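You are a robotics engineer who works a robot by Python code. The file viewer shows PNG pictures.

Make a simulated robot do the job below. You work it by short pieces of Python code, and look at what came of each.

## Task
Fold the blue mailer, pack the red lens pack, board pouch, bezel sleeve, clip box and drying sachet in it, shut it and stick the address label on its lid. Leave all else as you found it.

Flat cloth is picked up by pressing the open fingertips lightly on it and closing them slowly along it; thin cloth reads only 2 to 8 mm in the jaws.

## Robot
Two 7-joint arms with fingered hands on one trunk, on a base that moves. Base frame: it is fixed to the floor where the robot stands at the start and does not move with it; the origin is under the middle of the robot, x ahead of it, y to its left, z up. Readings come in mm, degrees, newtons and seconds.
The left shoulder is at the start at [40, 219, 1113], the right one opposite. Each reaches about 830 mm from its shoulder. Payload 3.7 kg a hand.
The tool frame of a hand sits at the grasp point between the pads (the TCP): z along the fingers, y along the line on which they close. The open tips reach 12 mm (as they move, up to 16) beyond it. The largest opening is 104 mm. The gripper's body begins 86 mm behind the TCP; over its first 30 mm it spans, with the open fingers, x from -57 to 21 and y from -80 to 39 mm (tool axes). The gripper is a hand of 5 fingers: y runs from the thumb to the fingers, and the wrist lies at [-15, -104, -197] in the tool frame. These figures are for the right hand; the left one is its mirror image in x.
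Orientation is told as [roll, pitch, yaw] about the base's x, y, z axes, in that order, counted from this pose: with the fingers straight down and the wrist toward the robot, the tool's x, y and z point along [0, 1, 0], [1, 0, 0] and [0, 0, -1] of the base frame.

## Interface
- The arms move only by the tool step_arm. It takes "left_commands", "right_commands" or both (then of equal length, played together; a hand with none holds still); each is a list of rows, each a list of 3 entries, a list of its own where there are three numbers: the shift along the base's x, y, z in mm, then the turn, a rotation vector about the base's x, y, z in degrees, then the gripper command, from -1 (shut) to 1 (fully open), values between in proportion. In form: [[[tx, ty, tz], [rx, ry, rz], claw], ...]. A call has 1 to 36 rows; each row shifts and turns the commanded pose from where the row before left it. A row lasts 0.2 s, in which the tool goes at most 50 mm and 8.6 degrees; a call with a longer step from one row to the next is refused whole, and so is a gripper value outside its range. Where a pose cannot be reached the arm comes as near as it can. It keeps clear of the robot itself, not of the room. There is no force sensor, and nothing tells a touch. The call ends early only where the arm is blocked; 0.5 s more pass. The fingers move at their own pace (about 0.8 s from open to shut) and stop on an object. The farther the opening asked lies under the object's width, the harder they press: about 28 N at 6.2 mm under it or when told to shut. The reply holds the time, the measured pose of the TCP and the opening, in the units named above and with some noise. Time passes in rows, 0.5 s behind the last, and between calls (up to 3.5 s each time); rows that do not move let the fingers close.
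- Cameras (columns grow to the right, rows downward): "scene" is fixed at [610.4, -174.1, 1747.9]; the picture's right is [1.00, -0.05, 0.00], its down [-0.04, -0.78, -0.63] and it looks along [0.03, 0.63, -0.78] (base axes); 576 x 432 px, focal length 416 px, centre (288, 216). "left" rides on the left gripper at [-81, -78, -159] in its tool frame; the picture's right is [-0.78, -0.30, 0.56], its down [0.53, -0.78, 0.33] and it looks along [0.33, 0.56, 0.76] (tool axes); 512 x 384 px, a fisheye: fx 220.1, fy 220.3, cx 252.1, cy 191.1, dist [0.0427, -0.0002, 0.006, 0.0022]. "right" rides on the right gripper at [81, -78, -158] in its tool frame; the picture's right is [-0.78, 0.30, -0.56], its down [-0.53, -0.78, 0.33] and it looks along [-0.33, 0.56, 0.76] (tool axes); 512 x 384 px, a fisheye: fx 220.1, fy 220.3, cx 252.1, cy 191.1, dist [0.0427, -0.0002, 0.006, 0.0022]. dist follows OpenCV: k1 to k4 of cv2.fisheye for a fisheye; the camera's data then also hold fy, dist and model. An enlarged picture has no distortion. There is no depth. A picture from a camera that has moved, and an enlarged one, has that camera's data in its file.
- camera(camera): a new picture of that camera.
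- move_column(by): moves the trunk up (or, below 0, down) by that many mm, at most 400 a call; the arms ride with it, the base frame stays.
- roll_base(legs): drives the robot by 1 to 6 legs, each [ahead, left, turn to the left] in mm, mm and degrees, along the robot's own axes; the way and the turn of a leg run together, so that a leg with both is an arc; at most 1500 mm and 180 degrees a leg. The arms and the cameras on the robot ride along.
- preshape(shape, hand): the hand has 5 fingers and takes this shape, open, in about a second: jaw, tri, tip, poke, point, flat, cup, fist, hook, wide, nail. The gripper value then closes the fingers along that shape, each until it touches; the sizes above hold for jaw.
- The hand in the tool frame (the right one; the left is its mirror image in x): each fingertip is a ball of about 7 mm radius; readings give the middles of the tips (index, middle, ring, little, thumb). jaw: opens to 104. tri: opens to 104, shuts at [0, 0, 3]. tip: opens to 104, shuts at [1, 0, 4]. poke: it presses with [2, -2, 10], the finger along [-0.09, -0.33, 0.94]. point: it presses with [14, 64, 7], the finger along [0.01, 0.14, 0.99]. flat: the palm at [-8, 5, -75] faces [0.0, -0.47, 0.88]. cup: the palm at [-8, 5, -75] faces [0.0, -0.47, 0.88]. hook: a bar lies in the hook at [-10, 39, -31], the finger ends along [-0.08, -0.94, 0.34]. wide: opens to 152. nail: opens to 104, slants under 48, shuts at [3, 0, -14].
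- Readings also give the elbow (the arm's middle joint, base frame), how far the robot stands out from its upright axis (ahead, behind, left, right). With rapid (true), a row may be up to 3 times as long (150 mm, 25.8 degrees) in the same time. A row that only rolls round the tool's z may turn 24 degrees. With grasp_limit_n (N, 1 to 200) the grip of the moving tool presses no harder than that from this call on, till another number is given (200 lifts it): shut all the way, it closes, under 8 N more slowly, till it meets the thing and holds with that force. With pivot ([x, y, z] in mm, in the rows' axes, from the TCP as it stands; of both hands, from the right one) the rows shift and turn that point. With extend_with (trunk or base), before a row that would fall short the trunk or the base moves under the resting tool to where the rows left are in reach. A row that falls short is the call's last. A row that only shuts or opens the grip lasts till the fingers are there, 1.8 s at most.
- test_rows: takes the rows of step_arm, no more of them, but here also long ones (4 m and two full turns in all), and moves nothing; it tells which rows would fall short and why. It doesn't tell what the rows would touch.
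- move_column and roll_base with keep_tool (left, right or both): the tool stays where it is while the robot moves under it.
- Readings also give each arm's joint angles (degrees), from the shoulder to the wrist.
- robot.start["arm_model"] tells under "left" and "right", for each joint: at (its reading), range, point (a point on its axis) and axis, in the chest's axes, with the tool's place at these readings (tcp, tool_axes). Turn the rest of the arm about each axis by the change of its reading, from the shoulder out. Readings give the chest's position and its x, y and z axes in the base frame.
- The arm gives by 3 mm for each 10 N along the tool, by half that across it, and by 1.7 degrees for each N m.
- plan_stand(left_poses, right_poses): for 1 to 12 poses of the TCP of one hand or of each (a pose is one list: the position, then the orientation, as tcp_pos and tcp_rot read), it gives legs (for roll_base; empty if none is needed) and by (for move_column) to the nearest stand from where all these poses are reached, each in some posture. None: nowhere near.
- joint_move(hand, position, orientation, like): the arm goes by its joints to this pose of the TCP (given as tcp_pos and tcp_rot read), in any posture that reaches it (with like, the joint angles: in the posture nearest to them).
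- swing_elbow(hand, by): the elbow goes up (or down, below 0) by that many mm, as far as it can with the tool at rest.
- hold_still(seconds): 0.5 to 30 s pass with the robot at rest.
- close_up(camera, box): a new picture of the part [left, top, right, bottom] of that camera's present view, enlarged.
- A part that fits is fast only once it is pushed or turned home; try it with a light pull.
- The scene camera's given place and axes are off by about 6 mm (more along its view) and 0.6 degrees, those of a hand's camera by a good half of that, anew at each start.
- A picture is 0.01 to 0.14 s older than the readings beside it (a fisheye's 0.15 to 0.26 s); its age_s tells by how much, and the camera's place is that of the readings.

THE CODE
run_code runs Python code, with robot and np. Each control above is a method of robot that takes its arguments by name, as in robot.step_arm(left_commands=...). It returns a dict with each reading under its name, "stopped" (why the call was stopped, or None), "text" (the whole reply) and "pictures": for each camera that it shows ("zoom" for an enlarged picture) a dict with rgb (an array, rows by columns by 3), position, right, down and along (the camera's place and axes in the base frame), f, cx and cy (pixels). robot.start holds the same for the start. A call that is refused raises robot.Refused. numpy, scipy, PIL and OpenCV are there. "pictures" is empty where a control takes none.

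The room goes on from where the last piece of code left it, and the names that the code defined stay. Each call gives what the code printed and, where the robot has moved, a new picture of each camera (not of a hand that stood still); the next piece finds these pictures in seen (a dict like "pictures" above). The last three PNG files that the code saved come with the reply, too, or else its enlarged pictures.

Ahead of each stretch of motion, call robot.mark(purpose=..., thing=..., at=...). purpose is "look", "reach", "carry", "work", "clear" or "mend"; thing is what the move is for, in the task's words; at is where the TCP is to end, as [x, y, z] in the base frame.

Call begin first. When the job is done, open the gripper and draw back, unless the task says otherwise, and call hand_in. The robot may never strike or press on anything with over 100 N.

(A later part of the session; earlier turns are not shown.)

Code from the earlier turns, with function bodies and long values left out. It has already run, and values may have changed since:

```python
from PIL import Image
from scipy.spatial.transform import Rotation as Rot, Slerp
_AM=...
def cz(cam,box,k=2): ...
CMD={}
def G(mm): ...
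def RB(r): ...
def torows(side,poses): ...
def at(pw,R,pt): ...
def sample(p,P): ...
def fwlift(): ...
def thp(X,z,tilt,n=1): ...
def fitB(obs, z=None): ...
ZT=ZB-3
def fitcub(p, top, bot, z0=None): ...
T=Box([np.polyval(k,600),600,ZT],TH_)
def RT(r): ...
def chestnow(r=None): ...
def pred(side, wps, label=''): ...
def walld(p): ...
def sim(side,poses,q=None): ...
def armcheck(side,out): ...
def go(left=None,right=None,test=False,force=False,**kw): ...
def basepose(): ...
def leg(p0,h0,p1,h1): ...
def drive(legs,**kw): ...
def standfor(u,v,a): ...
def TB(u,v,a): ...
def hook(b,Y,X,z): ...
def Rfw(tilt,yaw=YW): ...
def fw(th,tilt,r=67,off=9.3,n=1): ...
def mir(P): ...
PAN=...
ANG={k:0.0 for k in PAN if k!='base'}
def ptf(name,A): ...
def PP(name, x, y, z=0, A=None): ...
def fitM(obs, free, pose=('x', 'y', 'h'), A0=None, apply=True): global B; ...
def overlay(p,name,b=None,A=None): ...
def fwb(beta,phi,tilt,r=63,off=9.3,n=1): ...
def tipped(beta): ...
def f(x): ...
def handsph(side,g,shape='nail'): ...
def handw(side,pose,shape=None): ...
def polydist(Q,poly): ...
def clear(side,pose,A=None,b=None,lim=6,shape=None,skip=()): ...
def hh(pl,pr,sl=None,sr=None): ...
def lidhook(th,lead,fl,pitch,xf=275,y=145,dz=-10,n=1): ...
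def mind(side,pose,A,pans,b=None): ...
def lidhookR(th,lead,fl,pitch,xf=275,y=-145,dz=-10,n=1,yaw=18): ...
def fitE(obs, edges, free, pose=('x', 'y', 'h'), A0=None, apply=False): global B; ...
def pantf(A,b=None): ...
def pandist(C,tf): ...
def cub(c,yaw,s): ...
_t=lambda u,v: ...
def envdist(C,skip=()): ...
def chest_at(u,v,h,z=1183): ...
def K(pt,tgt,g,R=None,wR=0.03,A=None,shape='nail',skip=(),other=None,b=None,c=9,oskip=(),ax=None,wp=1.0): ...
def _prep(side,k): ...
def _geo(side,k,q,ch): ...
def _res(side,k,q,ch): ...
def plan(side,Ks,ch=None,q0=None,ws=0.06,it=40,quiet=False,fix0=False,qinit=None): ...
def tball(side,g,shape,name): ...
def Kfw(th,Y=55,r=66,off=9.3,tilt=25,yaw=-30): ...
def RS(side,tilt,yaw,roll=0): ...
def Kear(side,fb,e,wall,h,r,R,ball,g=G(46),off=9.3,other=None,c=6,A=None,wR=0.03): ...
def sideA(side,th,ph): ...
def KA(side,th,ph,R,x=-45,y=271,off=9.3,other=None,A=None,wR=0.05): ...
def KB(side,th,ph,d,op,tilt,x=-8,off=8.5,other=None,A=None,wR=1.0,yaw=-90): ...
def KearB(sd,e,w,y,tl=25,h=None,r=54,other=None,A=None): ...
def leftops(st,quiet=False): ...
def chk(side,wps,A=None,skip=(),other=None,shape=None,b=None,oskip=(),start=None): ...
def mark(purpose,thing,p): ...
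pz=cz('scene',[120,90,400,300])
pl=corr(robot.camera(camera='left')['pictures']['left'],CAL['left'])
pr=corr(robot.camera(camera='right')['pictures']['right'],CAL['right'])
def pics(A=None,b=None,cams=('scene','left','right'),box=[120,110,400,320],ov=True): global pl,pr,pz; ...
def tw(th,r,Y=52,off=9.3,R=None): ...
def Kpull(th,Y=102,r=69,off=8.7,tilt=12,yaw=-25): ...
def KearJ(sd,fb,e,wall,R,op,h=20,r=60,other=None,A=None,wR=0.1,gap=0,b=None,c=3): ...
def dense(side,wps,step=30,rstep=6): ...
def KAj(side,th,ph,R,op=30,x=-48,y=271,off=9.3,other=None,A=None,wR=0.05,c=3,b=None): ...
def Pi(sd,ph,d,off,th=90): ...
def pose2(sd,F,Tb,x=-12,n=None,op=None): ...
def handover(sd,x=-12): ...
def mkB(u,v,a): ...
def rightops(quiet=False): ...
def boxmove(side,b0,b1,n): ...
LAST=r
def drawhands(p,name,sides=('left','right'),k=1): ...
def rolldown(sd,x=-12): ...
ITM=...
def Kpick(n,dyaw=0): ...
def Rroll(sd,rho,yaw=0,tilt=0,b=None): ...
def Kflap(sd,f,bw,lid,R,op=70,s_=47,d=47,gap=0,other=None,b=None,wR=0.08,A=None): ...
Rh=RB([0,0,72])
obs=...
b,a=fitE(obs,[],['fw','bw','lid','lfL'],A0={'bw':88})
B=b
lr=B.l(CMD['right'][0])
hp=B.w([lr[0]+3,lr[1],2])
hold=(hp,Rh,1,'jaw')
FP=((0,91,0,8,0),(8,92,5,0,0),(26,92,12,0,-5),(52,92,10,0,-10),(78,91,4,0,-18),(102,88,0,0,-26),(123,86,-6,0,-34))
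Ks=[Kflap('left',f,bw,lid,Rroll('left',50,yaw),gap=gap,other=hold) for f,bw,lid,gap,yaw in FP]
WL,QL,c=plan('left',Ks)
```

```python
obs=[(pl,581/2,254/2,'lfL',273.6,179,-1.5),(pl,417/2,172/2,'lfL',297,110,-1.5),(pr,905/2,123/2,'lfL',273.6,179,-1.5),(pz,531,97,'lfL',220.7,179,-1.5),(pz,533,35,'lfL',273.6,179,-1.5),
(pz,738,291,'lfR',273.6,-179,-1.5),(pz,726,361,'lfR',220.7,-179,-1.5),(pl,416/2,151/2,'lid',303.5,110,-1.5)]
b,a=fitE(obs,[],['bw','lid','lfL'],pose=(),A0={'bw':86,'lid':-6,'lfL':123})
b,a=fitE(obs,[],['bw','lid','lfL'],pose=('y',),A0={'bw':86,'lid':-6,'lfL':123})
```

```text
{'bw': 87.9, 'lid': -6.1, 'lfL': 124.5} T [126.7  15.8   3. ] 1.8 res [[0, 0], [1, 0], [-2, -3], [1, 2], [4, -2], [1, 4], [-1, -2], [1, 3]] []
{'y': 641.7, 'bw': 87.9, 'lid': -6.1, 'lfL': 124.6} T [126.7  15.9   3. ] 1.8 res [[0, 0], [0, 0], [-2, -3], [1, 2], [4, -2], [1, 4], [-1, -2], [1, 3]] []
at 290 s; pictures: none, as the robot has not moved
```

```python
for k,(c,yw,s) in ITM.items(): print(k,T.l([c[0],c[1],ZT]).round(),round(yw-T.h,1),s)
print(_AM['left'][3]); print(_AM['right'][3])
print({k:LAST[k] for k in LAST if k not in ('pictures','text')})
```

```text
bezel [ 49. 377.   0.] 2.7 (48, 157, 8)
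gel [140. 387.   0.] -15.2 (60, 40, 8)
lens [296. 358.   0.] -6.3 (90, 32, 19)
pouch [489. 257.   0.] -10.3 (52, 134, 8)
clip [422. 362.   0.] -11.9 (33, 50, 16)
[[ -66.  170.]
 [ -23.  147.]
 [-147.  147.]
 [   2.  144.]
 [-164.  164.]
 [-115.  115.]
 [-172.  172.]]
[[ -66.  170.]
 [ -23.  147.]
 [-147.  147.]
 [   2.  144.]
 [-164.  164.]
 [-115.  115.]
 [-172.  172.]]
{'stopped': None, 'clock': 288.3, 'left_tcp_pos': [520.0, 757.9, 980.6], 'left_tcp_rot': [-48.2, -1.9, -11.4], 'left_opening': 66.7, 'left_shape': 'jaw', 'left_fingertips': [[-7.0, 42.5, 3.9], [10.5, 41.1, 4.1], [27.1, 43.1, -0.3], [43.0, 43.8, -12.5], [-0.2, -42.9, 2.6]], 'left_joint angles': [52.2, 33.2, -25.4, 62.9, 93.8, -76.7, -2.0], 'left_elbow': [165.4, 878.5, 1034.1], 'right_tcp_pos': [531.8, 617.8, 861.7], 'right_tcp_rot': [-0.4, -1.4, 86.7], 'right_opening': 93.1, 'right_shape': 'jaw', 'right_fingertips': [[6.0, 57.1, 2.5], [-11.1, 58.9, 4.0], [-28.2, 58.7, 1.0], [-43.0, 56.9, -19.1], [0.3, -57.2, 0.9]], 'right_joint angles': [91.4, 6.5, -122.4, 58.1, -38.0, 32.7, 129.2], 'right_elbow': [386.8, 285.1, 1180.0], "left joints allow a turn about the tool's z of": [40.0, -110.0], 'trunk travel left (down, up)': [-422.0, 50.0], 'robot x, y, heading': [-11.5, 443.8, 12.2], 'stands out': [669.0, 329.0, 461.0, 316.0], 'chest position': [-14.4, 449.0, 1184.5], 'chest axes': [[0.9778, 0.2096, -0.0012], [-0.2096, 0.9778, -0.0014], [0.0008, 0.0016, 1.0]]}
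at 290 s; pictures: none, as the robot has not moved
```

```python
import time
Bp=B; ANG.update(bw=89,lid=0,lfL=93,fw=86)
FS=('tb','ib','mb','rb','idip','mdip','rdip','lb','tip')
def Kput(x,y,z,op,yaw=0): return K([0,0,0],B.w([x,y,z]),G(op),RB([0,0,yaw]),wR=2,shape='jaw',skip=FS,c=3)
qL=np.array([50,30,-40,60,40,0,-20.])
t0=time.time(); res=[]
for z in (1184,):
  for h in (-25,-15,-5,5):
    for v in (20,60,100):
        ch=chest_at(-340,v,h,z); cs=[]
        for n in ('lens','pouch','bezel','clip','gel'):
            cs.append(plan('left',[Kpick(n)],ch=ch,q0=qL,ws=0.01,it=15,quiet=True)[2])
        cs.append(plan('left',[Kput(0,-80,12,98)],ch=ch,q0=qL,ws=0.01,it=15,quiet=True)[2])
        cs.append(plan('left',[Kput(5,15,12,62)],ch=ch,q0=qL,ws=0.01,it=15,quiet=True)[2])
        print(z,h,v,np.round(cs).astype(int).tolist())
print(time.time()-t0)
```

```text
1184 -25 20 [0, 0, 0, 0, 63, 3, 3]
1184 -25 60 [0, 0, 13, 0, 63, 4, 0]
1184 -25 100 [0, 0, 1752, 0, 63, 2, 2]
1184 -15 20 [0, 11, 1, 0, 63, 1, 0]
1184 -15 60 [0, 0, 14, 0, 63, 1, 0]
1184 -15 100 [0, 0, 1127, 0, 63, 0, 1]
1184 -5 20 [0, 549, 0, 0, 63, 0, 0]
1184 -5 60 [0, 443, 8, 0, 63, 0, 0]
1184 -5 100 [0, 423, 22, 0, 63, 0, 0]
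1184 5 20 [0, 3429, 0, 199, 63, 0, 0]
1184 5 60 [0, 3183, 1, 61, 63, 0, 0]
1184 5 100 [0, 3299, 5, 11, 63, 0, 0]
9.756551742553711
at 290 s; pictures: none, as the robot has not moved
```

```python
ANG.update(bw=89,lid=0,lfL=93,fw=86,tuck=0,lfR=0)
# left hold candidates
for yaw in (-40,-50,-60):
    for x,y in ((-15,20),(-18,10),(-15,0)):
        pose=(B.w([x,y,10]),RB([0,0,yaw]),1)
        print(yaw,x,y,[mind('left',pose,{'lid':ld,'tuck':tk,'bw':91},['bw','lid','lfL','tuck']) for ld,tk in ((0,105),(14,72))],mind('left',pose,{},['fw','iL','bL','sL']))
def Ktuck(tau,op=38,a_=14,Y=-88,bw=87,lid=1,gapi=0,gapt=0,psi=10,phi=0,other=None,wR=0.06,b=None):
    bb=b or B; AA={'bw':bw,'lid':lid,'tuck':tau}
    ib=tball('right',G(op),'jaw','ib'); tb=tball('right',G(op),'jaw','tb'); d=tb-ib; D=np.linalg.norm(d)
    pi=PP('lid',303.5-a_,Y,7+gapi,AA); c0=PP('tuck',303.5,Y,0,AA); es=PP('tuck',304.5,Y,0,AA)-c0; no=PP('tuck',303.5,Y,-1,AA)-c0
    hn=10.6+gapt-no@(pi-c0); dv=no*hn+es*np.sqrt(max(D*D-hn*hn,1))
    zz=np.array([np.sin(np.radians(psi))*np.cos(np.radians(phi)),np.cos(np.radians(psi))*np.cos(np.radians(phi)),-np.sin(np.radians(phi))])
    Rl=Rot.align_vectors([dv/D,zz],[d/D,[0,0,1]],weights=[1,1])[0].as_matrix()
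    k=K(ib,bb.w(pi),G(op),bb.R@Rl,A=AA,shape='jaw',skip=('ib','tb'),other=other,c=0.5,wR=wR,b=b,ax=[(d/D,bb.R@no,hn/D,3)])
    k['info']=(c0,es,no,tb); return k
holdL=(B.w([-15,10,2]),RB([0,0,-50]),1,'jaw')
TK=[dict(tau=0,gapi=11,gapt=11,bw=89,lid=0),dict(tau=0,bw=89,lid=0),dict(tau=20),dict(tau=42),dict(tau=64),dict(tau=85),dict(tau=103)]
for phi in (0,20):
    Kt=[Ktuck(other=holdL,phi=phi,**t) for t in TK]
    Wt,Qt,c=plan('right',Kt)
    for k,w in zip(Kt,Wt):
        c0,es,no,tb=k['info']; t=B.l(w[0]+w[1]@tb)-c0; print('   thumb s %.0f n %.1f Y %.0f'%(t@es,t@no,t[1]+c0[1]),end=';')
    print()
```

```text
-40 -15 20 [(11.3, 'lb', 'bw'), (-1.4, 'wrist', 'tuck')] (7.8, 'tb', 'fw')
-40 -18 10 [(14.3, 'lb', 'bw'), (-0.9, 'wrist', 'tuck')] (4.8, 'tb', 'fw')
-40 -15 0 [(11.3, 'lb', 'bw'), (-4.4, 'wrist', 'tuck')] (7.8, 'tb', 'fw')
-50 -15 20 [(13.4, 'lb', 'bw'), (-11.7, 'wrist', 'tuck')] (15.0, 'tb', 'fw')
-50 -18 10 [(16.4, 'lb', 'bw'), (-11.7, 'wrist', 'tuck')] (12.1, 'tb', 'fw')
-50 -15 0 [(13.4, 'lb', 'bw'), (-16.8, 'wrist', 'tuck')] (15.0, 'tb', 'fw')
-60 -15 20 [(4.1, 'wrist', 'lfL'), (-19.9, 'wrist', 'tuck')] (23.4, 'tb', 'fw')
-60 -18 10 [(6.0, 'wrist', 'lfL'), (-23.2, 'wrist', 'tuck')] (20.5, 'tb', 'fw')
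-60 -15 0 [(3.0, 'wrist', 'tuck'), (-28.4, 'wrist', 'tuck')] (23.4, 'tb', 'fw')
tcp [78, -102, 227] z [0.53, 0.84, -0.08] y [-0.81, 0.48, -0.35] q [91, 13, -112, 25, 5, 83, -20] e0 mb/tuck 15 cam/stand 120 oh 138
tcp [77, -100, 235] z [0.35, 0.9, 0.24] y [-0.45, 0.39, -0.8] q [91, 17, -113, 34, 5, 74, -63] e0 idip/lid 6 cam/card 119 oh 139
tcp [82, -113, 220] z [0.6, 0.49, 0.64] y [-0.42, 0.87, -0.26] q [74, 21, -101, 43, 36, 69, -75] e0 tm/lfR 0 wrist/stand 40 oh 108
tcp [74, -67, 228] z [1.0, -0.01, -0.02] y [-0.02, -0.62, -0.78] q [54, -17, -40, 72, 148, 94, 11] e0 tip/tuck -8 lpip/table 173 oh 35
tcp [61, -93, 232] z [-0.18, 0.98, -0.08] y [0.45, 0.01, -0.89] q [102, 16, -125, 42, -4, 62, -117] e0 ipip/lfR -7 lpip/table 185 oh 128
tcp [55, -90, 227] z [-0.34, 0.68, -0.65] y [0.77, -0.19, -0.6] q [109, 7, -128, 39, -30, 65, -128] e0 idip/lid -9 rb/table 195 oh 142
tcp [51, -88, 218] z [-0.1, 0.42, -0.9] y [0.94, -0.27, -0.23] q [122, 7, -135, 65, -54, 43, -112] e0 idip/tuck -9 rb/table 199 oh 130
cost 554.1
   thumb s 10 n 21.5 Y -112;   thumb s 31 n 10.6 Y -108;   thumb s 1 n 10.6 Y -134;   thumb s 24 n 9.8 Y -51;   thumb s 47 n 10.7 Y -91;   thumb s 54 n 10.6 Y -83;   thumb s 59 n 9.7 Y -80;
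tcp [78, -97, 230] z [0.49, 0.84, -0.23] y [-0.82, 0.35, -0.46] q [89, 7, -77, 15, -40, 91, -13] e0 tip/tuck 14 cam/card 159 oh 138
tcp [78, -93, 237] z [0.3, 0.95, -0.03] y [-0.46, 0.11, -0.88] q [88, 12, -77, 28, -47, 83, -46] e0 tip/tuck -0 cam/card 140 oh 140
tcp [77, -86, 238] z [0.22, 0.95, -0.2] y [-0.24, -0.15, -0.96] q [92, 12, -81, 35, -58, 80, -51] e0 tip/tuck -1 cam/card 167 oh 134
tcp [69, -84, 237] z [0.18, 0.95, -0.24] y [0.06, -0.25, -0.97] q [92, 20, -82, 54, -67, 68, -55] e0 idip/lid 2 rdip/table 203 oh 128
tcp [61, -82, 232] z [0.18, 0.94, -0.28] y [0.39, -0.33, -0.86] q [91, 27, -85, 70, -80, 55, -56] e0 idip/lid 0 ldip/table 193 oh 123
tcp [54, -82, 225] z [0.2, 0.92, -0.33] y [0.68, -0.37, -0.63] q [91, 32, -90, 83, -97, 42, -56] e0 idip/lid -1 lb/table 181 oh 123
tcp [50, -85, 216] z [0.18, 0.91, -0.38] y [0.9, -0.31, -0.32] q [90, 35, -93, 88, -114, 29, -61] e0 idip/lid -2 lb/table 174 oh 127
cost 32.2
   thumb s 16 n 21.6 Y -104;   thumb s 35 n 10.6 Y -93;   thumb s 37 n 10.7 Y -80;   thumb s 39 n 10.6 Y -75;   thumb s 44 n 10.6 Y -71;   thumb s 50 n 10.6 Y -70;   thumb s 58 n 10.6 Y -75;
at 290 s; pictures: none, as the robot has not moved
```

```python
for yaw in (-22,-30):
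    for x,y in ((-11,20),(-13,30)):
        pose=(B.w([x,y,10]),RB([0,0,yaw]),G(96))
        print(yaw,x,y,[mind('left',pose,{'lid':ld,'tuck':tk,'bw':91},['bw','lid','lfL','tuck']) for ld,tk in ((0,105),(14,72))],mind('left',pose,{},['fw','iL','bL','sL']))
holdL=(B.w([-11,20,2]),RB([0,0,-28]),G(96),'jaw')
TK=[dict(tau=0,gapi=8,gapt=8,bw=89,lid=0,op=46,a_=6),dict(tau=0,bw=89,lid=0),dict(tau=20),dict(tau=42),dict(tau=64),dict(tau=85),dict(tau=103)]
for psi,phi in ((18,20),(18,32),(26,26)):
    Kt=[Ktuck(other=holdL,phi=phi,psi=psi,wR=0.1,**t) for t in TK]
    qi=[[89,7,-77,30,-40,91,-13],[88,12,-77,35,-47,83,-46],[92,12,-81,38,-58,80,-51],[92,20,-82,54,-67,68,-55],[91,27,-85,70,-80,55,-56],[91,32,-90,83,-97,42,-56],[90,35,-93,88,-114,29,-61]]
    Wt,Qt,c=plan('right',Kt,qinit=np.array(qi,float))
    for k,w in zip(Kt,Wt):
        c0,es,no,tb=k['info']; t=B.l(w[0]+w[1]@tb)-c0; print('   thumb s %.0f n %.1f Y %.0f'%(t@es,t@no,t[1]+c0[1]),end=';')
    print()
```

```text
-22 -11 20 [(12.7, 'lb', 'bw'), (11.7, 'wrist', 'tuck')] (6.0, 'tb', 'fw')
-22 -13 30 [(14.7, 'lb', 'bw'), (13.0, 'palm22', 'lfL')] (4.0, 'tb', 'fw')
-30 -11 20 [(10.8, 'lb', 'bw'), (4.0, 'wrist', 'tuck')] (9.4, 'tb', 'fw')
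-30 -13 30 [(12.8, 'lb', 'bw'), (7.5, 'wrist', 'tuck')] (7.4, 'tb', 'fw')
tcp [78, -92, 247] z [0.45, 0.86, -0.24] y [-0.64, 0.12, -0.76] q [93, 12, -82, 32, -48, 83, -22] e0 tip/tuck 3 cam/card 174 oh 148
tcp [77, -93, 237] z [0.35, 0.94, -0.04] y [-0.46, 0.13, -0.88] q [87, 16, -76, 37, -49, 78, -40] e0 tip/tuck -0 cam/card 149 oh 143
tcp [76, -85, 238] z [0.26, 0.94, -0.22] y [-0.24, -0.16, -0.96] q [92, 14, -81, 40, -60, 78, -47] e0 tip/tuck -2 cam/card 175 oh 138
tcp [68, -84, 237] z [0.23, 0.95, -0.2] y [0.07, -0.22, -0.97] q [90, 23, -81, 59, -69, 65, -51] e0 tip/tuck 1 rpip/table 202 oh 131
tcp [60, -83, 232] z [0.21, 0.95, -0.23] y [0.4, -0.29, -0.87] q [89, 29, -83, 73, -81, 52, -54] e0 idip/lid 0 ldip/table 190 oh 127
tcp [54, -82, 225] z [0.2, 0.93, -0.3] y [0.69, -0.36, -0.63] q [90, 32, -88, 84, -99, 41, -55] e0 idip/lid -1 lb/table 180 oh 127
tcp [50, -85, 216] z [0.17, 0.91, -0.38] y [0.9, -0.3, -0.32] q [89, 35, -92, 88, -114, 30, -62] e0 idip/lid -2 lb/table 174 oh 132
cost 29.5
   thumb s 44 n 18.6 Y -93;   thumb s 35 n 10.6 Y -94;   thumb s 36 n 10.7 Y -79;   thumb s 40 n 10.6 Y -76;   thumb s 45 n 10.6 Y -73;   thumb s 51 n 10.6 Y -71;   thumb s 58 n 10.6 Y -75;
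tcp [78, -90, 247] z [0.46, 0.83, -0.32] y [-0.64, 0.07, -0.76] q [95, 11, -84, 33, -51, 83, -18] e0 tip/tuck 1 cam/card 184 oh 146
tcp [77, -93, 237] z [0.36, 0.93, -0.05] y [-0.46, 0.13, -0.88] q [87, 17, -77, 38, -49, 78, -39] e0 tip/tuck -0 cam/card 151 oh 143
tcp [77, -84, 238] z [0.27, 0.92, -0.27] y [-0.24, -0.21, -0.95] q [94, 13, -83, 40, -61, 78, -45] e0 tip/tuck -2 cam/card 182 oh 137
tcp [69, -82, 237] z [0.22, 0.94, -0.28] y [0.06, -0.29, -0.95] q [93, 20, -83, 56, -69, 68, -50] e0 idip/lid 2 rdip/table 204 oh 132
tcp [61, -82, 232] z [0.18, 0.93, -0.31] y [0.38, -0.36, -0.85] q [92, 26, -85, 70, -81, 57, -55] e0 idip/lid 0 ldip/table 194 oh 129
tcp [54, -82, 225] z [0.18, 0.91, -0.36] y [0.68, -0.38, -0.63] q [92, 31, -89, 81, -96, 44, -58] e0 idip/lid -1 lb/table 182 oh 129
tcp [50, -86, 216] z [0.15, 0.92, -0.37] y [0.91, -0.27, -0.31] q [88, 36, -91, 87, -110, 27, -67] e0 idip/lid -3 lb/table 173 oh 132
cost 36.9
   thumb s 44 n 18.6 Y -90;   thumb s 35 n 10.6 Y -94;   thumb s 36 n 10.7 Y -76;   thumb s 39 n 10.6 Y -72;   thumb s 44 n 10.6 Y -70;   thumb s 50 n 10.6 Y -70;   thumb s 58 n 10.2 Y -77;
tcp [78, -91, 247] z [0.51, 0.81, -0.3] y [-0.64, 0.12, -0.76] q [94, 15, -83, 40, -52, 78, -13] e0 tip/tuck 1 cam/card 192 oh 146
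tcp [77, -93, 237] z [0.42, 0.91, -0.05] y [-0.45, 0.16, -0.88] q [86, 20, -76, 45, -51, 72, -33] e0 tip/tuck -0 cam/card 162 oh 143
tcp [76, -84, 238] z [0.3, 0.92, -0.25] y [-0.24, -0.19, -0.95] q [92, 15, -81, 44, -63, 76, -41] e0 tip/tuck -2 cam/card 185 oh 136
tcp [68, -83, 237] z [0.29, 0.93, -0.23] y [0.06, -0.26, -0.96] q [91, 23, -81, 62, -74, 63, -44] e0 tip/tuck 1 rpip/table 202 oh 130
tcp [61, -82, 232] z [0.25, 0.94, -0.24] y [0.39, -0.32, -0.86] q [89, 29, -83, 75, -86, 52, -49] e0 idip/lid 1 ldip/table 190 oh 126
tcp [54, -82, 225] z [0.22, 0.93, -0.3] y [0.68, -0.36, -0.63] q [88, 32, -85, 84, -102, 42, -53] e0 idip/lid -1 lb/table 180 oh 127
tcp [50, -85, 216] z [0.19, 0.91, -0.36] y [0.9, -0.31, -0.32] q [84, 35, -85, 89, -118, 32, -62] e0 idip/lid -2 lb/table 173 oh 131
cost 31.1
   thumb s 44 n 18.6 Y -93;   thumb s 35 n 10.6 Y -95;   thumb s 36 n 10.7 Y -77;   thumb s 39 n 10.6 Y -74;   thumb s 44 n 10.6 Y -71;   thumb s 50 n 10.6 Y -70;   thumb s 57 n 10.6 Y -74;
at 290 s; pictures: none, as the robot has not moved
```

```python
def slerpR(R0,R1,t): return Rot.from_rotvec(Rot.from_matrix(R1@R0.T).as_rotvec()*t).as_matrix()@R0
TK=[dict(tau=0,gapi=8,gapt=8,bw=89,lid=0,op=46,a_=6,Y=-84),dict(tau=0,bw=89,lid=0,Y=-82),dict(tau=20,Y=-84),dict(tau=42,Y=-86),dict(tau=64,Y=-87),dict(tau=85,Y=-88),dict(tau=103,Y=-88)]
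Kt=[Ktuck(other=holdL,phi=22,psi=22,wR=0.3,**t) for t in TK]
Wt,Qt,c=plan('right',Kt,qinit=Qt)
for k,w in zip(Kt,Wt):
    c0,es,no,tb=k['info']; t=B.l(w[0]+w[1]@tb)-c0; print('   thumb s %.0f n %.1f Y %.0f'%(t@es,t@no,t[1]+c0[1]),end=';')
print()
Rs=Wt[0][1]; print('rot',np.degrees(Rot.from_matrix(Rs@Rh.T).magnitude()))
pre=Wt[0][0]-B.R@[0,55,0]+[0,0,4]
WRx=[(B.w([-11,-26,60]),Rh,G(80)),(B.w([-12,-45,112]),slerpR(Rh,Rs,0.1),G(46)),(B.w([0,-110,175]),slerpR(Rh,Rs,0.45),G(46)),(B.w([35,-160,228]),slerpR(Rh,Rs,0.8),G(46)),(pre,Rs,G(46)),Wt[0]]
chk('right',WRx)
o=sim('right',dense('right',WRx)); print(armcheck('right',o)); print(np.array([x[0] for x in o[::3]]).round())
# left
k=Kflap('left',127,87,-6,WL[6][1]); Wx=(at(k['tgt'],WL[6][1],k['pt']),WL[6][1],G(70))
k=Kflap('left',92,89,0,WL[5][1],gap=8); Wb=(at(k['tgt'],WL[5][1],k['pt']),WL[5][1],G(70))
print(B.l(Wx[0]),B.l(Wb[0]))
RhL=holdL[1]
WLx=[Wb,(B.w([-52,128,135]),slerpR(Wb[1],RhL,0.35),G(70)),(B.w([-55,65,128]),slerpR(Wb[1],RhL,0.75),G(70)),(B.w([-26,28,104]),RhL,G(70)),(B.w([-12,20,70]),RhL,G(90)),(B.w([-11,20,24]),RhL,G(96))]
chk('left',WLx[1:],start=Wb)
print(armcheck('left',sim('left',dense('left',WLx))))
```

```text
tcp [78, -85, 247] z [0.43, 0.85, -0.31] y [-0.64, 0.05, -0.76] q [94, 9, -81, 28, -53, 86, -21] e0 tip/tuck 0 cam/card 179 oh 144
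tcp [77, -87, 237] z [0.39, 0.92, -0.04] y [-0.46, 0.16, -0.87] q [85, 18, -73, 42, -52, 75, -35] e0 tip/tuck -5 cam/card 155 oh 140
tcp [76, -82, 238] z [0.32, 0.93, -0.19] y [-0.24, -0.12, -0.96] q [90, 17, -77, 47, -64, 73, -40] e0 tip/tuck -3 cam/card 183 oh 134
tcp [68, -82, 237] z [0.3, 0.94, -0.18] y [0.07, -0.21, -0.98] q [88, 25, -78, 64, -75, 61, -43] e0 tip/tuck -0 rpip/table 200 oh 129
tcp [60, -83, 232] z [0.24, 0.96, -0.18] y [0.41, -0.26, -0.87] q [86, 30, -79, 75, -85, 51, -51] e0 idip/lid 1 ldip/table 188 oh 125
tcp [54, -83, 225] z [0.2, 0.94, -0.27] y [0.7, -0.33, -0.64] q [85, 33, -83, 84, -101, 41, -57] e0 idip/lid -1 ldip/table 178 oh 127
tcp [50, -85, 216] z [0.17, 0.92, -0.35] y [0.9, -0.29, -0.32] q [83, 36, -85, 88, -114, 31, -66] e0 idip/lid -2 lb/table 173 oh 132
cost 68.3
   thumb s 44 n 18.6 Y -85;   thumb s 35 n 10.8 Y -89;   thumb s 37 n 10.8 Y -77;   thumb s 40 n 10.7 Y -75;   thumb s 45 n 10.6 Y -73;   thumb s 51 n 10.6 Y -72;   thumb s 58 n 10.6 Y -76;
rot 142.14723815466402
  r 0 [-11, -26, 60] (-3.2, 'mb', 'base') (-0.2, 'mb', 'table') 1000
  r 1 [-12, -45, 112] (28.5, 'ldip', 'lid') (57.5, 'mb', 'table') 1000
  r 2 [0, -110, 175] (41.2, 'tb', 'bR') (106.6, 'ib', 'table') 1000
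  r 3 [35, -160, 228] (27.6, 'tb', 'lfR') (162.1, 'ib', 'table') 1000
  r 4 [78, -140, 251] (12.9, 'ib', 'lfR') (185.6, 'cam', 'card') 1000
  r 5 [78, -85, 247] (0.3, 'tip', 'tuck') (179.1, 'cam', 'card') 1000
{'err': np.float64(0.025566290763203117), 'wall': np.float64(629.6120248399122), 'table': np.float64(164.0000000000001), 'disp': np.float64(176.4961306631375), 'card': np.float64(187.4479215016498), 'q': array([ 95.,   9., -87.,  28., -48.,  85., -22.]), 'elbowT': array([ -97., -308.,  366.])}
[[  94.    6. -123.   58.  -38.   36.  131.]
 [ 102.   11. -121.   66.  -39.   38.  126.]
 [ 103.   17. -116.   72.  -42.   40.  112.]
 [ 103.   23. -111.   75.  -45.   43.   96.]
 [ 102.   28. -106.   77.  -46.   47.   78.]
 [  99.   31. -101.   75.  -47.   53.   59.]
 [  97.   32.  -96.   71.  -46.   61.   40.]
 [  96.   32.  -92.   65.  -46.   69.   20.]
 [  95.   26.  -88.   52.  -46.   78.   -1.]
 [  96.   14.  -86.   27.  -48.   89.  -26.]]
[ 10.8 112.5 126.1] [ -4.7 147.6 121.9]
  l 0 [-52, 128, 135] (2.8, 'ib', 'lfL') (91.3, 'wrist', 'wall') 1000
  l 1 [-55, 65, 128] (-1.0, 'ldip', 'lfL') (117.2, 'rb', 'table') 1000
  l 2 [-26, 28, 104] (4.7, 'lmcp', 'lfL') (96.0, 'mb', 'table') 1000
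  l 3 [-12, 20, 70] (12.6, 'tb', 'fw') (62.0, 'mb', 'table') 1000
  l 4 [-11, 20, 24] (9.4, 'tb', 'fw') (16.0, 'mb', 'table') 1000
{'err': np.float64(0.022068335751686975), 'wall': np.float64(138.3768832615595), 'table': np.float64(157.0000000000001), 'disp': np.float64(344.8829272833884), 'card': np.float64(419.20552989578823), 'q': array([ 51.,  28., -53.,  90.,  42., -69.,  21.]), 'elbowT': array([-181.,  292.,  165.])}
at 290 s; pictures: none, as the robot has not moved
```

```python
k0=Ktuck(other=holdL,phi=18,psi=24,wR=0.3,tau=0,gapi=8,gapt=15,bw=89,lid=0,op=46,a_=6,Y=-86)
W0,_,_=plan('right',[k0],qinit=Qt[:1],q0=Qt[0]); Wt[0]=W0[0]
Rs=Wt[0][1]; pre=Wt[0][0]-B.R@[8,52,0]+[0,0,3]
WRx=[(B.w([-11,-26,60]),Rh,G(80),2),(B.w([-12,-45,112]),slerpR(Rh,Rs,0.1),G(46),2),(B.w([0,-110,175]),slerpR(Rh,Rs,0.45),G(46),6),(B.w([35,-155,228]),slerpR(Rh,Rs,0.8),G(46),6),(pre,Rs,G(46),4)]
chk('right',WRx+[Wt[0]])
Wb=(Wb[0]+B.R@[-8,4,2],Wb[1],Wb[2])
WLx=[(B.w([-58,138,134]),slerpR(Wb[1],RhL,0.3),G(70),2),(B.w([-70,75,130]),slerpR(Wb[1],RhL,0.7),G(70),3),(B.w([-52,32,116]),RhL,G(70),3),(B.w([-26,18,92]),RhL,G(70),2),(B.w([-12,19,62]),RhL,G(90),2),(B.w([-11,20,24]),RhL,G(96),2)]
chk('left',WLx,start=Wb)
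old=list(CMD['left']); CMD['left']=list(Wb); PL=dense('left',WLx); CMD['left']=old; PR=dense('right',WRx)
print(len(PL),len(PR))
for off in (0,2,4):
    print(off,[hh(PL[min(max(i-off,0),len(PL)-1)],PR[min(i,len(PR)-1)])[0] for i in range(22)])
```

```text
tcp [82, -91, 244] z [0.47, 0.82, -0.32] y [-0.74, 0.16, -0.65] q [94, 3, -80, 14, -50, 92, -18] e0 tip/tuck 9 cam/card 174 oh 147
cost 5.2
  r 0 [-11, -26, 60] (-3.2, 'mb', 'base') (-0.2, 'mb', 'table') 1000
  r 1 [-12, -45, 112] (28.5, 'ldip', 'lid') (57.5, 'mb', 'table') 1000
  r 2 [0, -110, 175] (40.9, 'tb', 'bR') (106.6, 'tb', 'table') 1000
  r 3 [35, -155, 228] (26.2, 'tb', 'lfR') (164.3, 'ib', 'table') 1000
  r 4 [74, -143, 247] (18.9, 'ib', 'lfR') (179.6, 'cam', 'stand') 1000
  r 5 [82, -91, 244] (8.0, 'ib', 'lid') (174.2, 'cam', 'card') 1000
  l 0 [-58, 138, 134] (10.9, 'ib', 'lfL') (86.4, 'wrist', 'wall') 1000
  l 1 [-70, 75, 130] (13.1, 'ldip', 'lfL') (115.5, 'rb', 'table') 1000
  l 2 [-52, 32, 116] (13.8, 'lpip', 'lfL') (108.0, 'mb', 'table') 1000
  l 3 [-26, 18, 92] (13.5, 'tb', 'fw') (84.0, 'mb', 'table') 1000
  l 4 [-12, 19, 62] (11.7, 'tb', 'fw') (54.0, 'mb', 'table') 1000
  l 5 [-11, 20, 24] (9.4, 'tb', 'fw') (16.0, 'mb', 'table') 1000
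14 20
0 [99, 89, 75, 66, 59, 57, 53, 44, 47, 52, 67, 86, 105, 121, 132, 143, 148, 154, 160, 165, 165, 165]
2 [99, 95, 103, 108, 100, 93, 86, 82, 75, 66, 67, 72, 90, 109, 126, 143, 148, 154, 160, 165, 165, 165]
4 [99, 95, 103, 117, 130, 134, 126, 119, 110, 105, 96, 85, 87, 94, 113, 132, 142, 154, 160, 165, 165, 165]
at 290 s; pictures: none, as the robot has not moved
```

```python
for op,psi,phi,a_ in ((58,26,18,12),(58,32,18,12),(66,28,15,16)):
    k0=Ktuck(other=holdL,phi=phi,psi=psi,wR=0.3,tau=0,gapi=8,gapt=15,bw=89,lid=0,op=op,a_=a_,Y=-86)
    W0,Q0,_=plan('right',[k0],qinit=Qt[:1],q0=Qt[1]); c0,es,no,tb=k0['info']; t=B.l(W0[0][0]+W0[0][1]@tb)-c0; print('   thumb s %.0f n %.1f Y %.0f'%(t@es,t@no,t[1]+c0[1]))
    if (op,psi)==(58,32): Wt[0]=W0[0]
Rs=Wt[0][1]; pre=Wt[0][0]-B.R@[6,50,0]+[0,0,3]
WRx=[(B.w([-11,-26,60]),Rh,G(80),2),(B.w([-12,-45,112]),slerpR(Rh,Rs,0.1),G(58),2),(B.w([0,-110,175]),slerpR(Rh,Rs,0.45),G(58),6),(B.w([35,-152,228]),slerpR(Rh,Rs,0.8),G(58),6),(pre,Rs,G(58),4)]
chk('right',WRx+[Wt[0]])
o=sim('right',dense('right',WRx+Wt)); print(armcheck('right',o)); print(np.array([x[0] for x in o[17::2]]).round())
r=robot.test_rows(right_commands=torows('right',WRx_:=[w[:3] for w in WRx]+list(Wt))); print(r['text'])
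```

```text
tcp [81, -87, 246] z [0.42, 0.85, -0.31] y [-0.64, 0.04, -0.77] q [94, 6, -80, 22, -55, 88, -25] e0 tip/tuck 6 cam/card 173 oh 141
cost 0.4
   thumb s 48 n 25.6 Y -86
tcp [81, -87, 246] z [0.48, 0.81, -0.34] y [-0.63, 0.06, -0.77] q [94, 11, -82, 34, -56, 82, -16] e0 tip/tuck 5 cam/card 189 oh 141
cost 0.3
   thumb s 48 n 25.6 Y -88
tcp [81, -88, 246] z [0.44, 0.85, -0.27] y [-0.58, 0.04, -0.81] q [93, 12, -80, 34, -55, 82, -23] e0 tip/tuck 5 cam/card 179 oh 137
cost 0.2
   thumb s 53 n 25.6 Y -87
  r 0 [-11, -26, 60] (-3.2, 'mb', 'base') (-0.2, 'mb', 'table') 1000
  r 1 [-12, -45, 112] (28.5, 'ldip', 'lid') (57.5, 'mb', 'table') 1000
  r 2 [0, -110, 175] (37.1, 'tb', 'iR') (106.5, 'ib', 'table') 1000
  r 3 [35, -152, 228] (25.3, 'tb', 'lfR') (160.5, 'ib', 'table') 1000
  r 4 [75, -137, 249] (14.8, 'ib', 'lfR') (199.0, 'cam', 'stand') 1000
  r 5 [81, -87, 246] (5.0, 'tip', 'tuck') (188.7, 'cam', 'card') 1000
{'err': np.float64(0.03614740334642137), 'wall': np.float64(629.6120248399122), 'table': np.float64(164.0000000000001), 'disp': np.float64(185.73785559978637), 'card': np.float64(163.31310960152743), 'q': array([  93.,   35.,  -99.,   88., -113.,   23.,  -59.]), 'elbowT': array([-141., -446.,  346.])}
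[[  97.   26.  -90.   54.  -48.   75.    1.]
 [  96.   18.  -88.   38.  -49.   83.  -18.]
 [  96.   11.  -88.   34.  -49.   81.  -17.]
 [  92.   16.  -85.   40.  -48.   75.  -26.]
 [  88.   18.  -80.   42.  -45.   73.  -37.]
 [  91.   18.  -83.   44.  -50.   72.  -40.]
 [  93.   18.  -86.   47.  -56.   70.  -42.]
 [  93.   22.  -88.   56.  -60.   63.  -44.]
 [  94.   25.  -89.   64.  -65.   56.  -45.]
 [  93.   28.  -90.   70.  -71.   50.  -49.]
 [  93.   30.  -91.   75.  -76.   44.  -53.]
 [  93.   32.  -94.   80.  -84.   39.  -55.]
 [  94.   33.  -96.   84.  -94.   33.  -55.]
 [  94.   34.  -98.   86. -102.   28.  -57.]
 [  93.   35.  -99.   88. -113.   23.  -59.]]
every row is in reach
right fingertips at the last pose, as now bent (base frame): [[660.0, 572.0, 1054.0], [657.0, 565.0, 1038.0], [651.0, 558.0, 1024.0], [646.0, 534.0, 1019.0], [549.0, 575.0, 1086.0]]
at 292 s; pictures: scene
```

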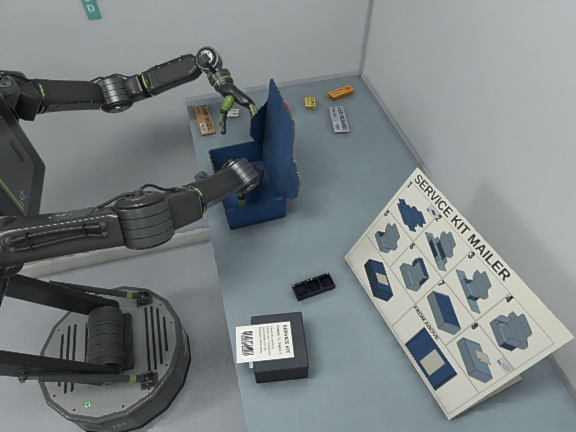

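```python
mark('work','blue mailer: finish the lid\'s left flap and ease off',Wb[0])
r=go(left=[Wx+(1,),Wx+(1,),(WL[5][0],WL[5][1],G(70),2),Wb+(2,)],quiet=True)
mark('reach','blue mailer: floor hold and tuck flap',pre)
r=go(left=[(None,None,None,1)]+WLx+[(holdL[0]+[0,0,10],RhL,G(96),1),(holdL[0],RhL,G(96),2)],right=WRx)
pics()
```

```text
left tcp [525.0, 657.1, 862.5] [0.3, -1.3, -14.6] op 94.2 q [50, 27, -53, 90, 40, -66, 21] elb [175, 848, 1008] tips [-5.8, 54.7, 4.2] [0.2, -57.4, 2.3]
right tcp [640.8, 526.6, 1100.9] [-57.9, 50.3, -171.4] op 58.1 q [96, 19, -87, 39, -50, 83, -18] elb [385, 221, 1216] tips [5.3, 36.7, 3.5] [0.1, -37.4, 3.3]
base [-11.5, 443.8, 12.2] chest [-14.0, 446.6, 1186.2] t 299.4
  err left [ 3.7 -1.3  8.6] [-0.  -1.3 -0.3] box [-7.7 17.9 10.6] wall elbow 223
  err right [-1.6  0.8  0.1] [-0.2  0.   0.1] box [  74.  -136.3  249. ] wall elbow 223
at 299 s; pictures: scene, right, left, a.png, b.png, c.png
```

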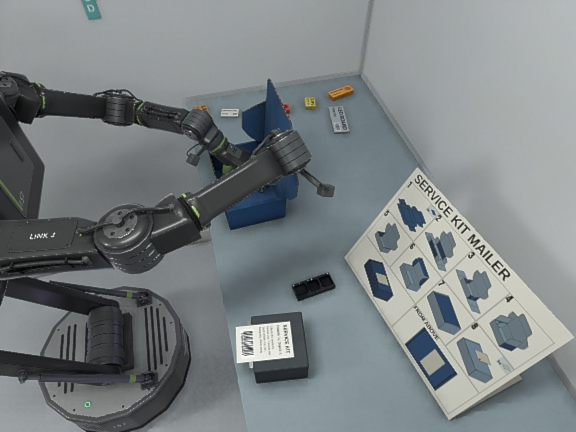

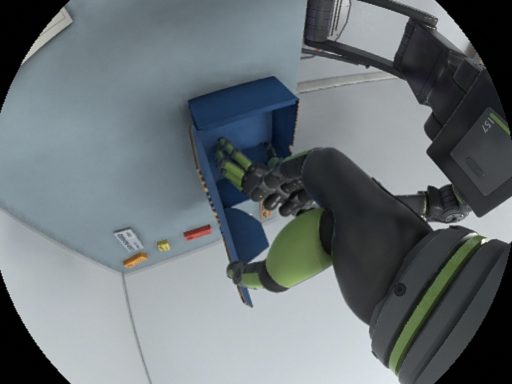

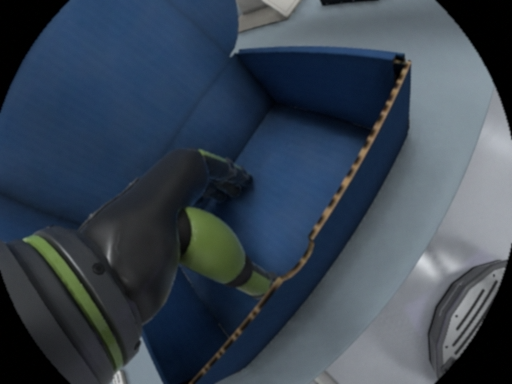

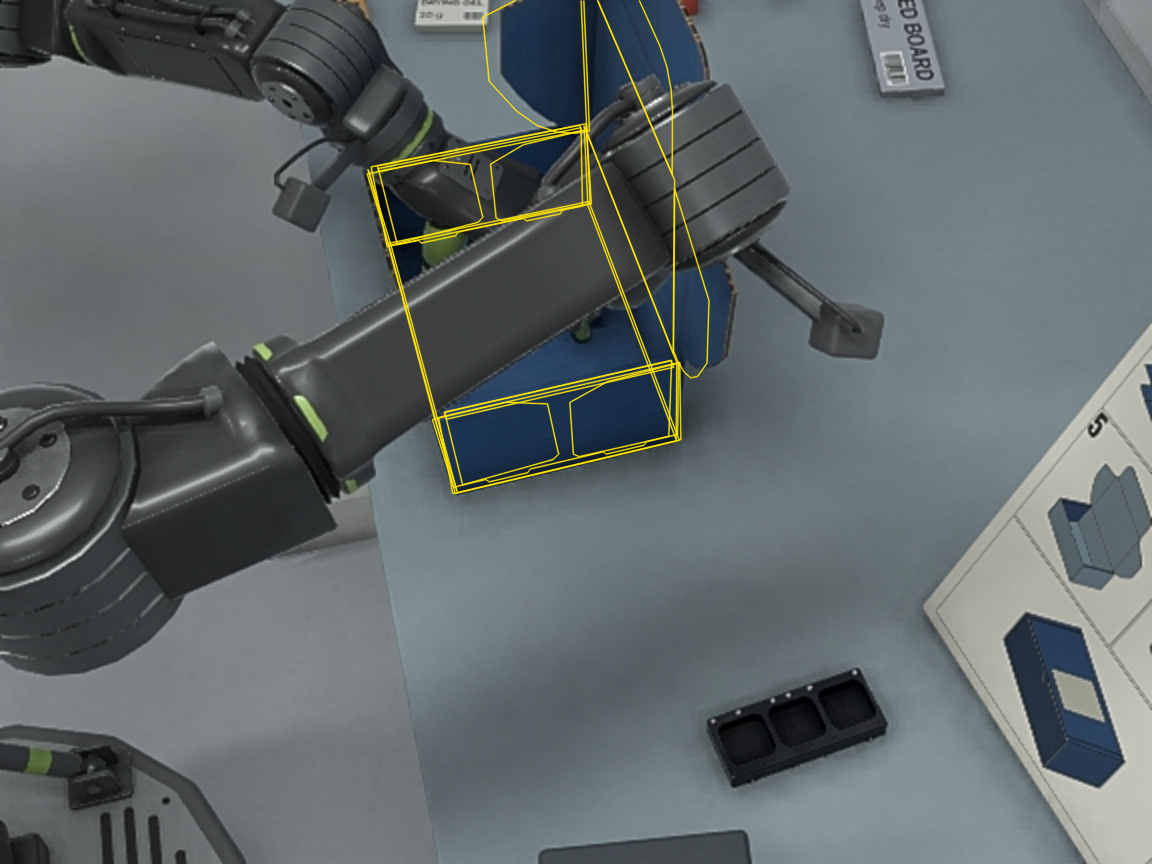

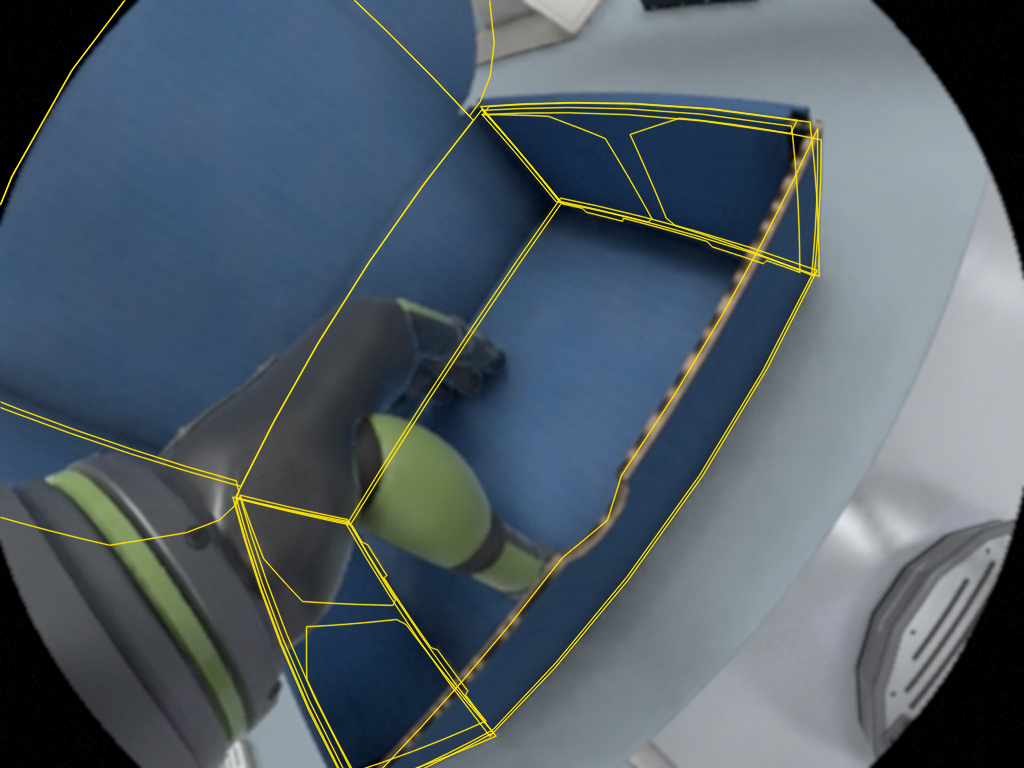

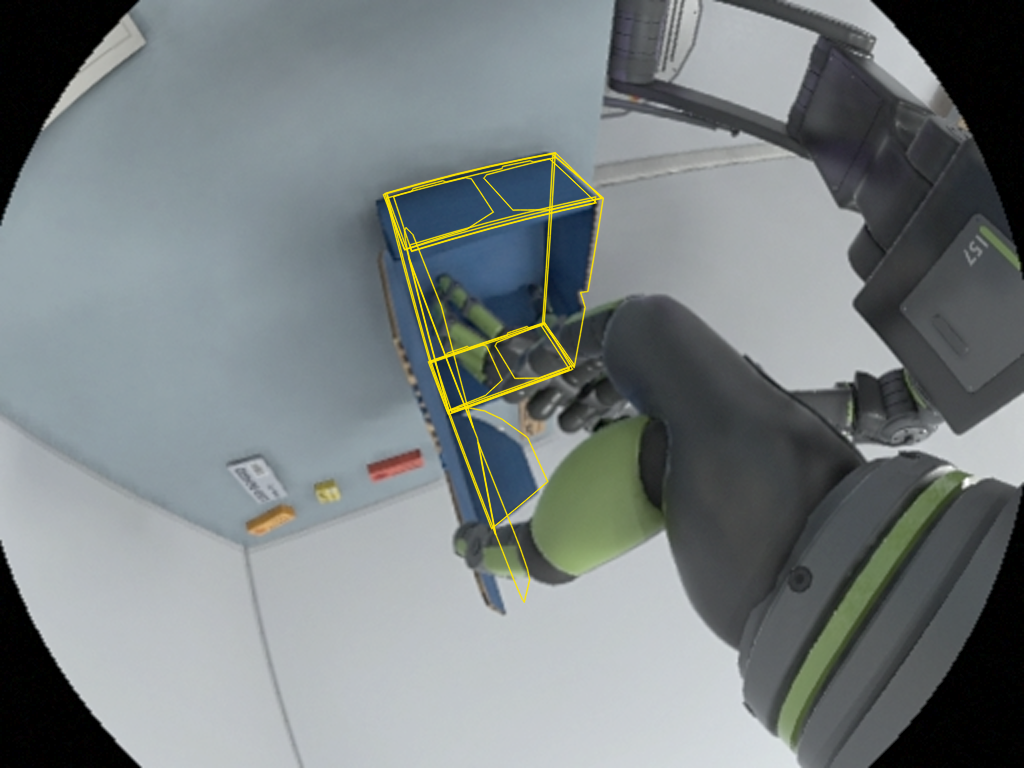

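```python
pics(ov=False,box=[190,60,350,180],cams=('scene',))
p2=cz('right',[170,110,290,320]); Image.fromarray(p2['rgb']).save('c.png'); print(p2['rgb'].shape)
```

```text
(1024, 1024, 3)
at 299 s; pictures: a.png, c.png
```

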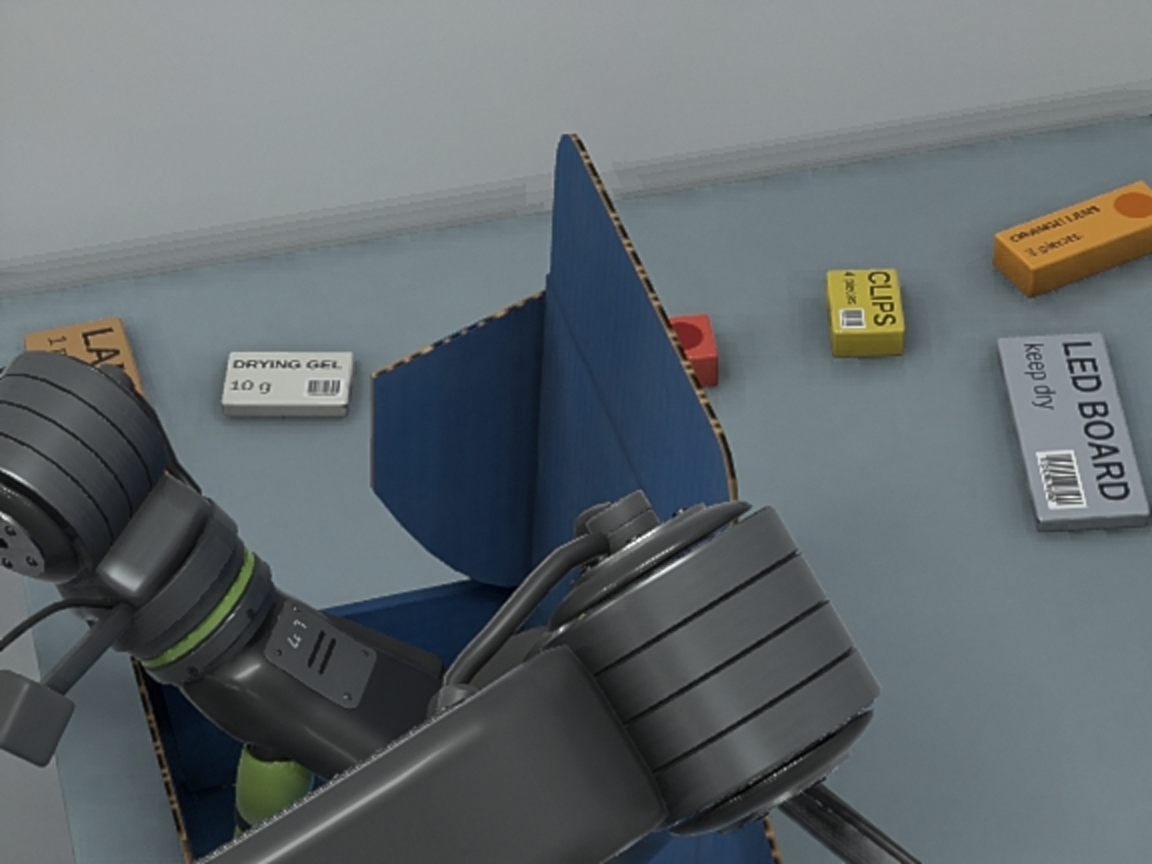

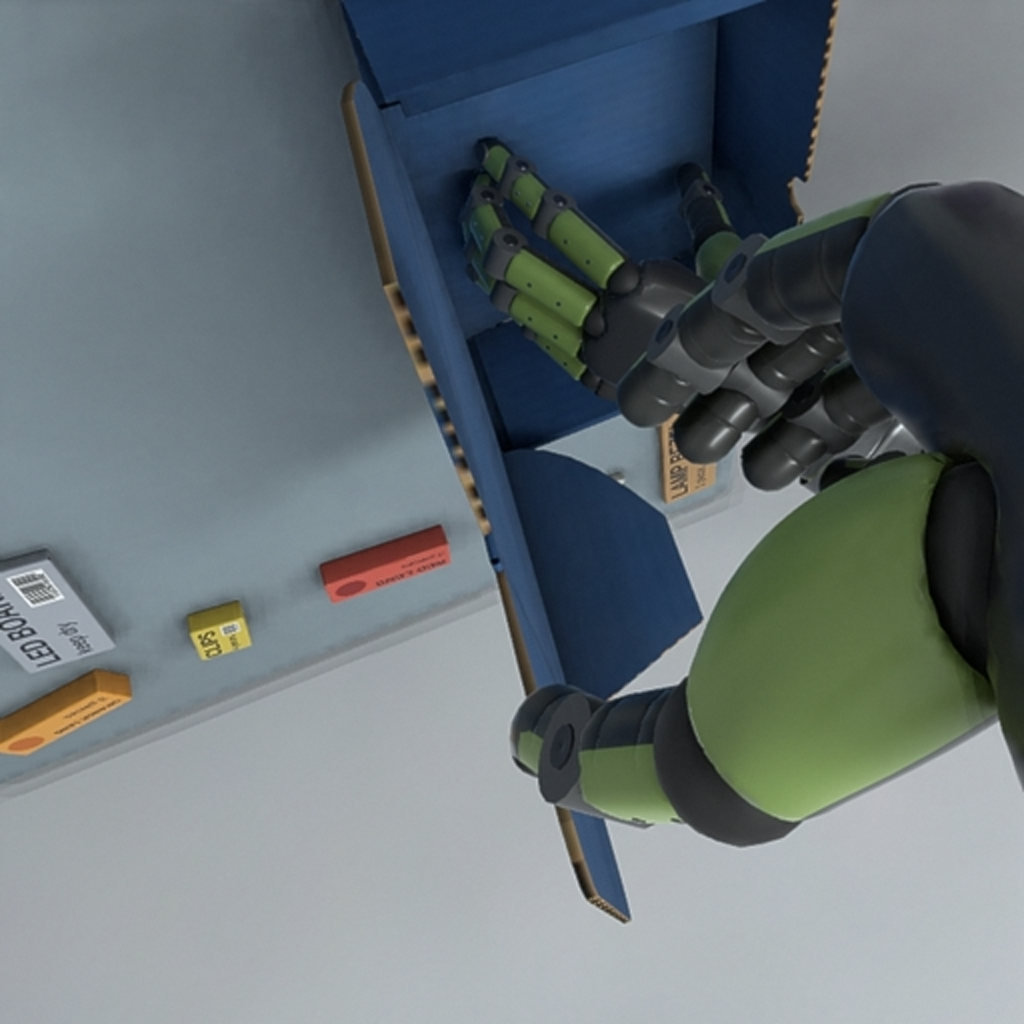

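```python
oS=[(pz,373,377,'lfL',273.6,179,-1.5),(pz,372,487,'lfL',220.7,179,-1.5),(pz,546,292,'lfL',297,110,-1.5),(pz,549,275,'lid',303.5,110,-1.5),(pz,577,136,'tuck',376,80,-1.5),(pz,718,420,'tuck',376,-80,-1.5)]
oR=[(p2,391,287,'lfR',273.6,-179,-1.5),(p2,350,100,'lfR',220.7,-179,-1.5),(p2,486,532,'lfR',297,-110,-1.5),(p2,501,573,'tuck',303.5,-105,-1.5),(p2,592,898,'tuck',376,-80,-1.5),(p2,628,920,'tuck',376,80,-1.5),(p2,702,620,'lfL',273.6,179,0),(p2,665,515,'lfL',220.7,179,0)]
A0={'bw':88,'lid':-6}
for o in (oS,oR,oS+oR):
    b,a=fitE(o,[],['lid','lfL','tuck'],pose=(),A0=A0); print(PP('tuck',303.5,-90,0,a),PP('tuck',350,-90,0,a))
b,a=fitE(oR,[],['lid','lfL'],pose=('x','y','z'),A0=A0); print(B.l(b.w(PP('tuck',303.5,-90,0,a))),B.l(b.w(PP('tuck',350,-90,0,a))))
```

```text
{'lid': -3.9, 'lfL': 96.4, 'tuck': 0.2} T [126.7  15.8   3. ] 1.8 res [[-1, -1], [-1, 3], [2, 1], [0, 3], [5, 13], [-2, 10]] []
[ 93.  -90.  224.8] [ 97.6 -90.  271.1]
{'lid': -5.3, 'lfL': 91.8, 'tuck': 4.6} T [126.7  15.8   3. ] 1.8 res [[14, -55], [22, -46], [-4, -35], [-11, -43], [0, -37], [-13, -13], [-7, 0], [-2, 1]] []
[ 96.6 -90.  224.3] [ 98.7 -90.  270.8]
{'lid': -4.8, 'lfL': 95.3, 'tuck': 3.0} T [126.7  15.8   3. ] 1.8 res [[3, -6], [0, -1], [8, 1], [6, 3], [5, 14], [-3, 10], [19, -56], [25, -46], [1, -36], [-5, -44], [0, -37], [-13, -13], [-5, -5], [-2, -4]] []
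[ 95.3 -90.  224.5] [ 98.3 -90.  270.9]
{'x': 547.8, 'y': 649.8, 'z': 857.6, 'lid': -0.9, 'lfL': 101.3} T [139.3  21.6   8.7] 1.8 res [[10, -6], [1, 1], [0, 1], [-5, -8], [5, 0], [-10, 9], [-15, 2], [-19, 4]] []
[ 98.  -84.6 231. ] [100.3 -84.6 277.5]
at 299 s; pictures: none, as the robot has not moved
```

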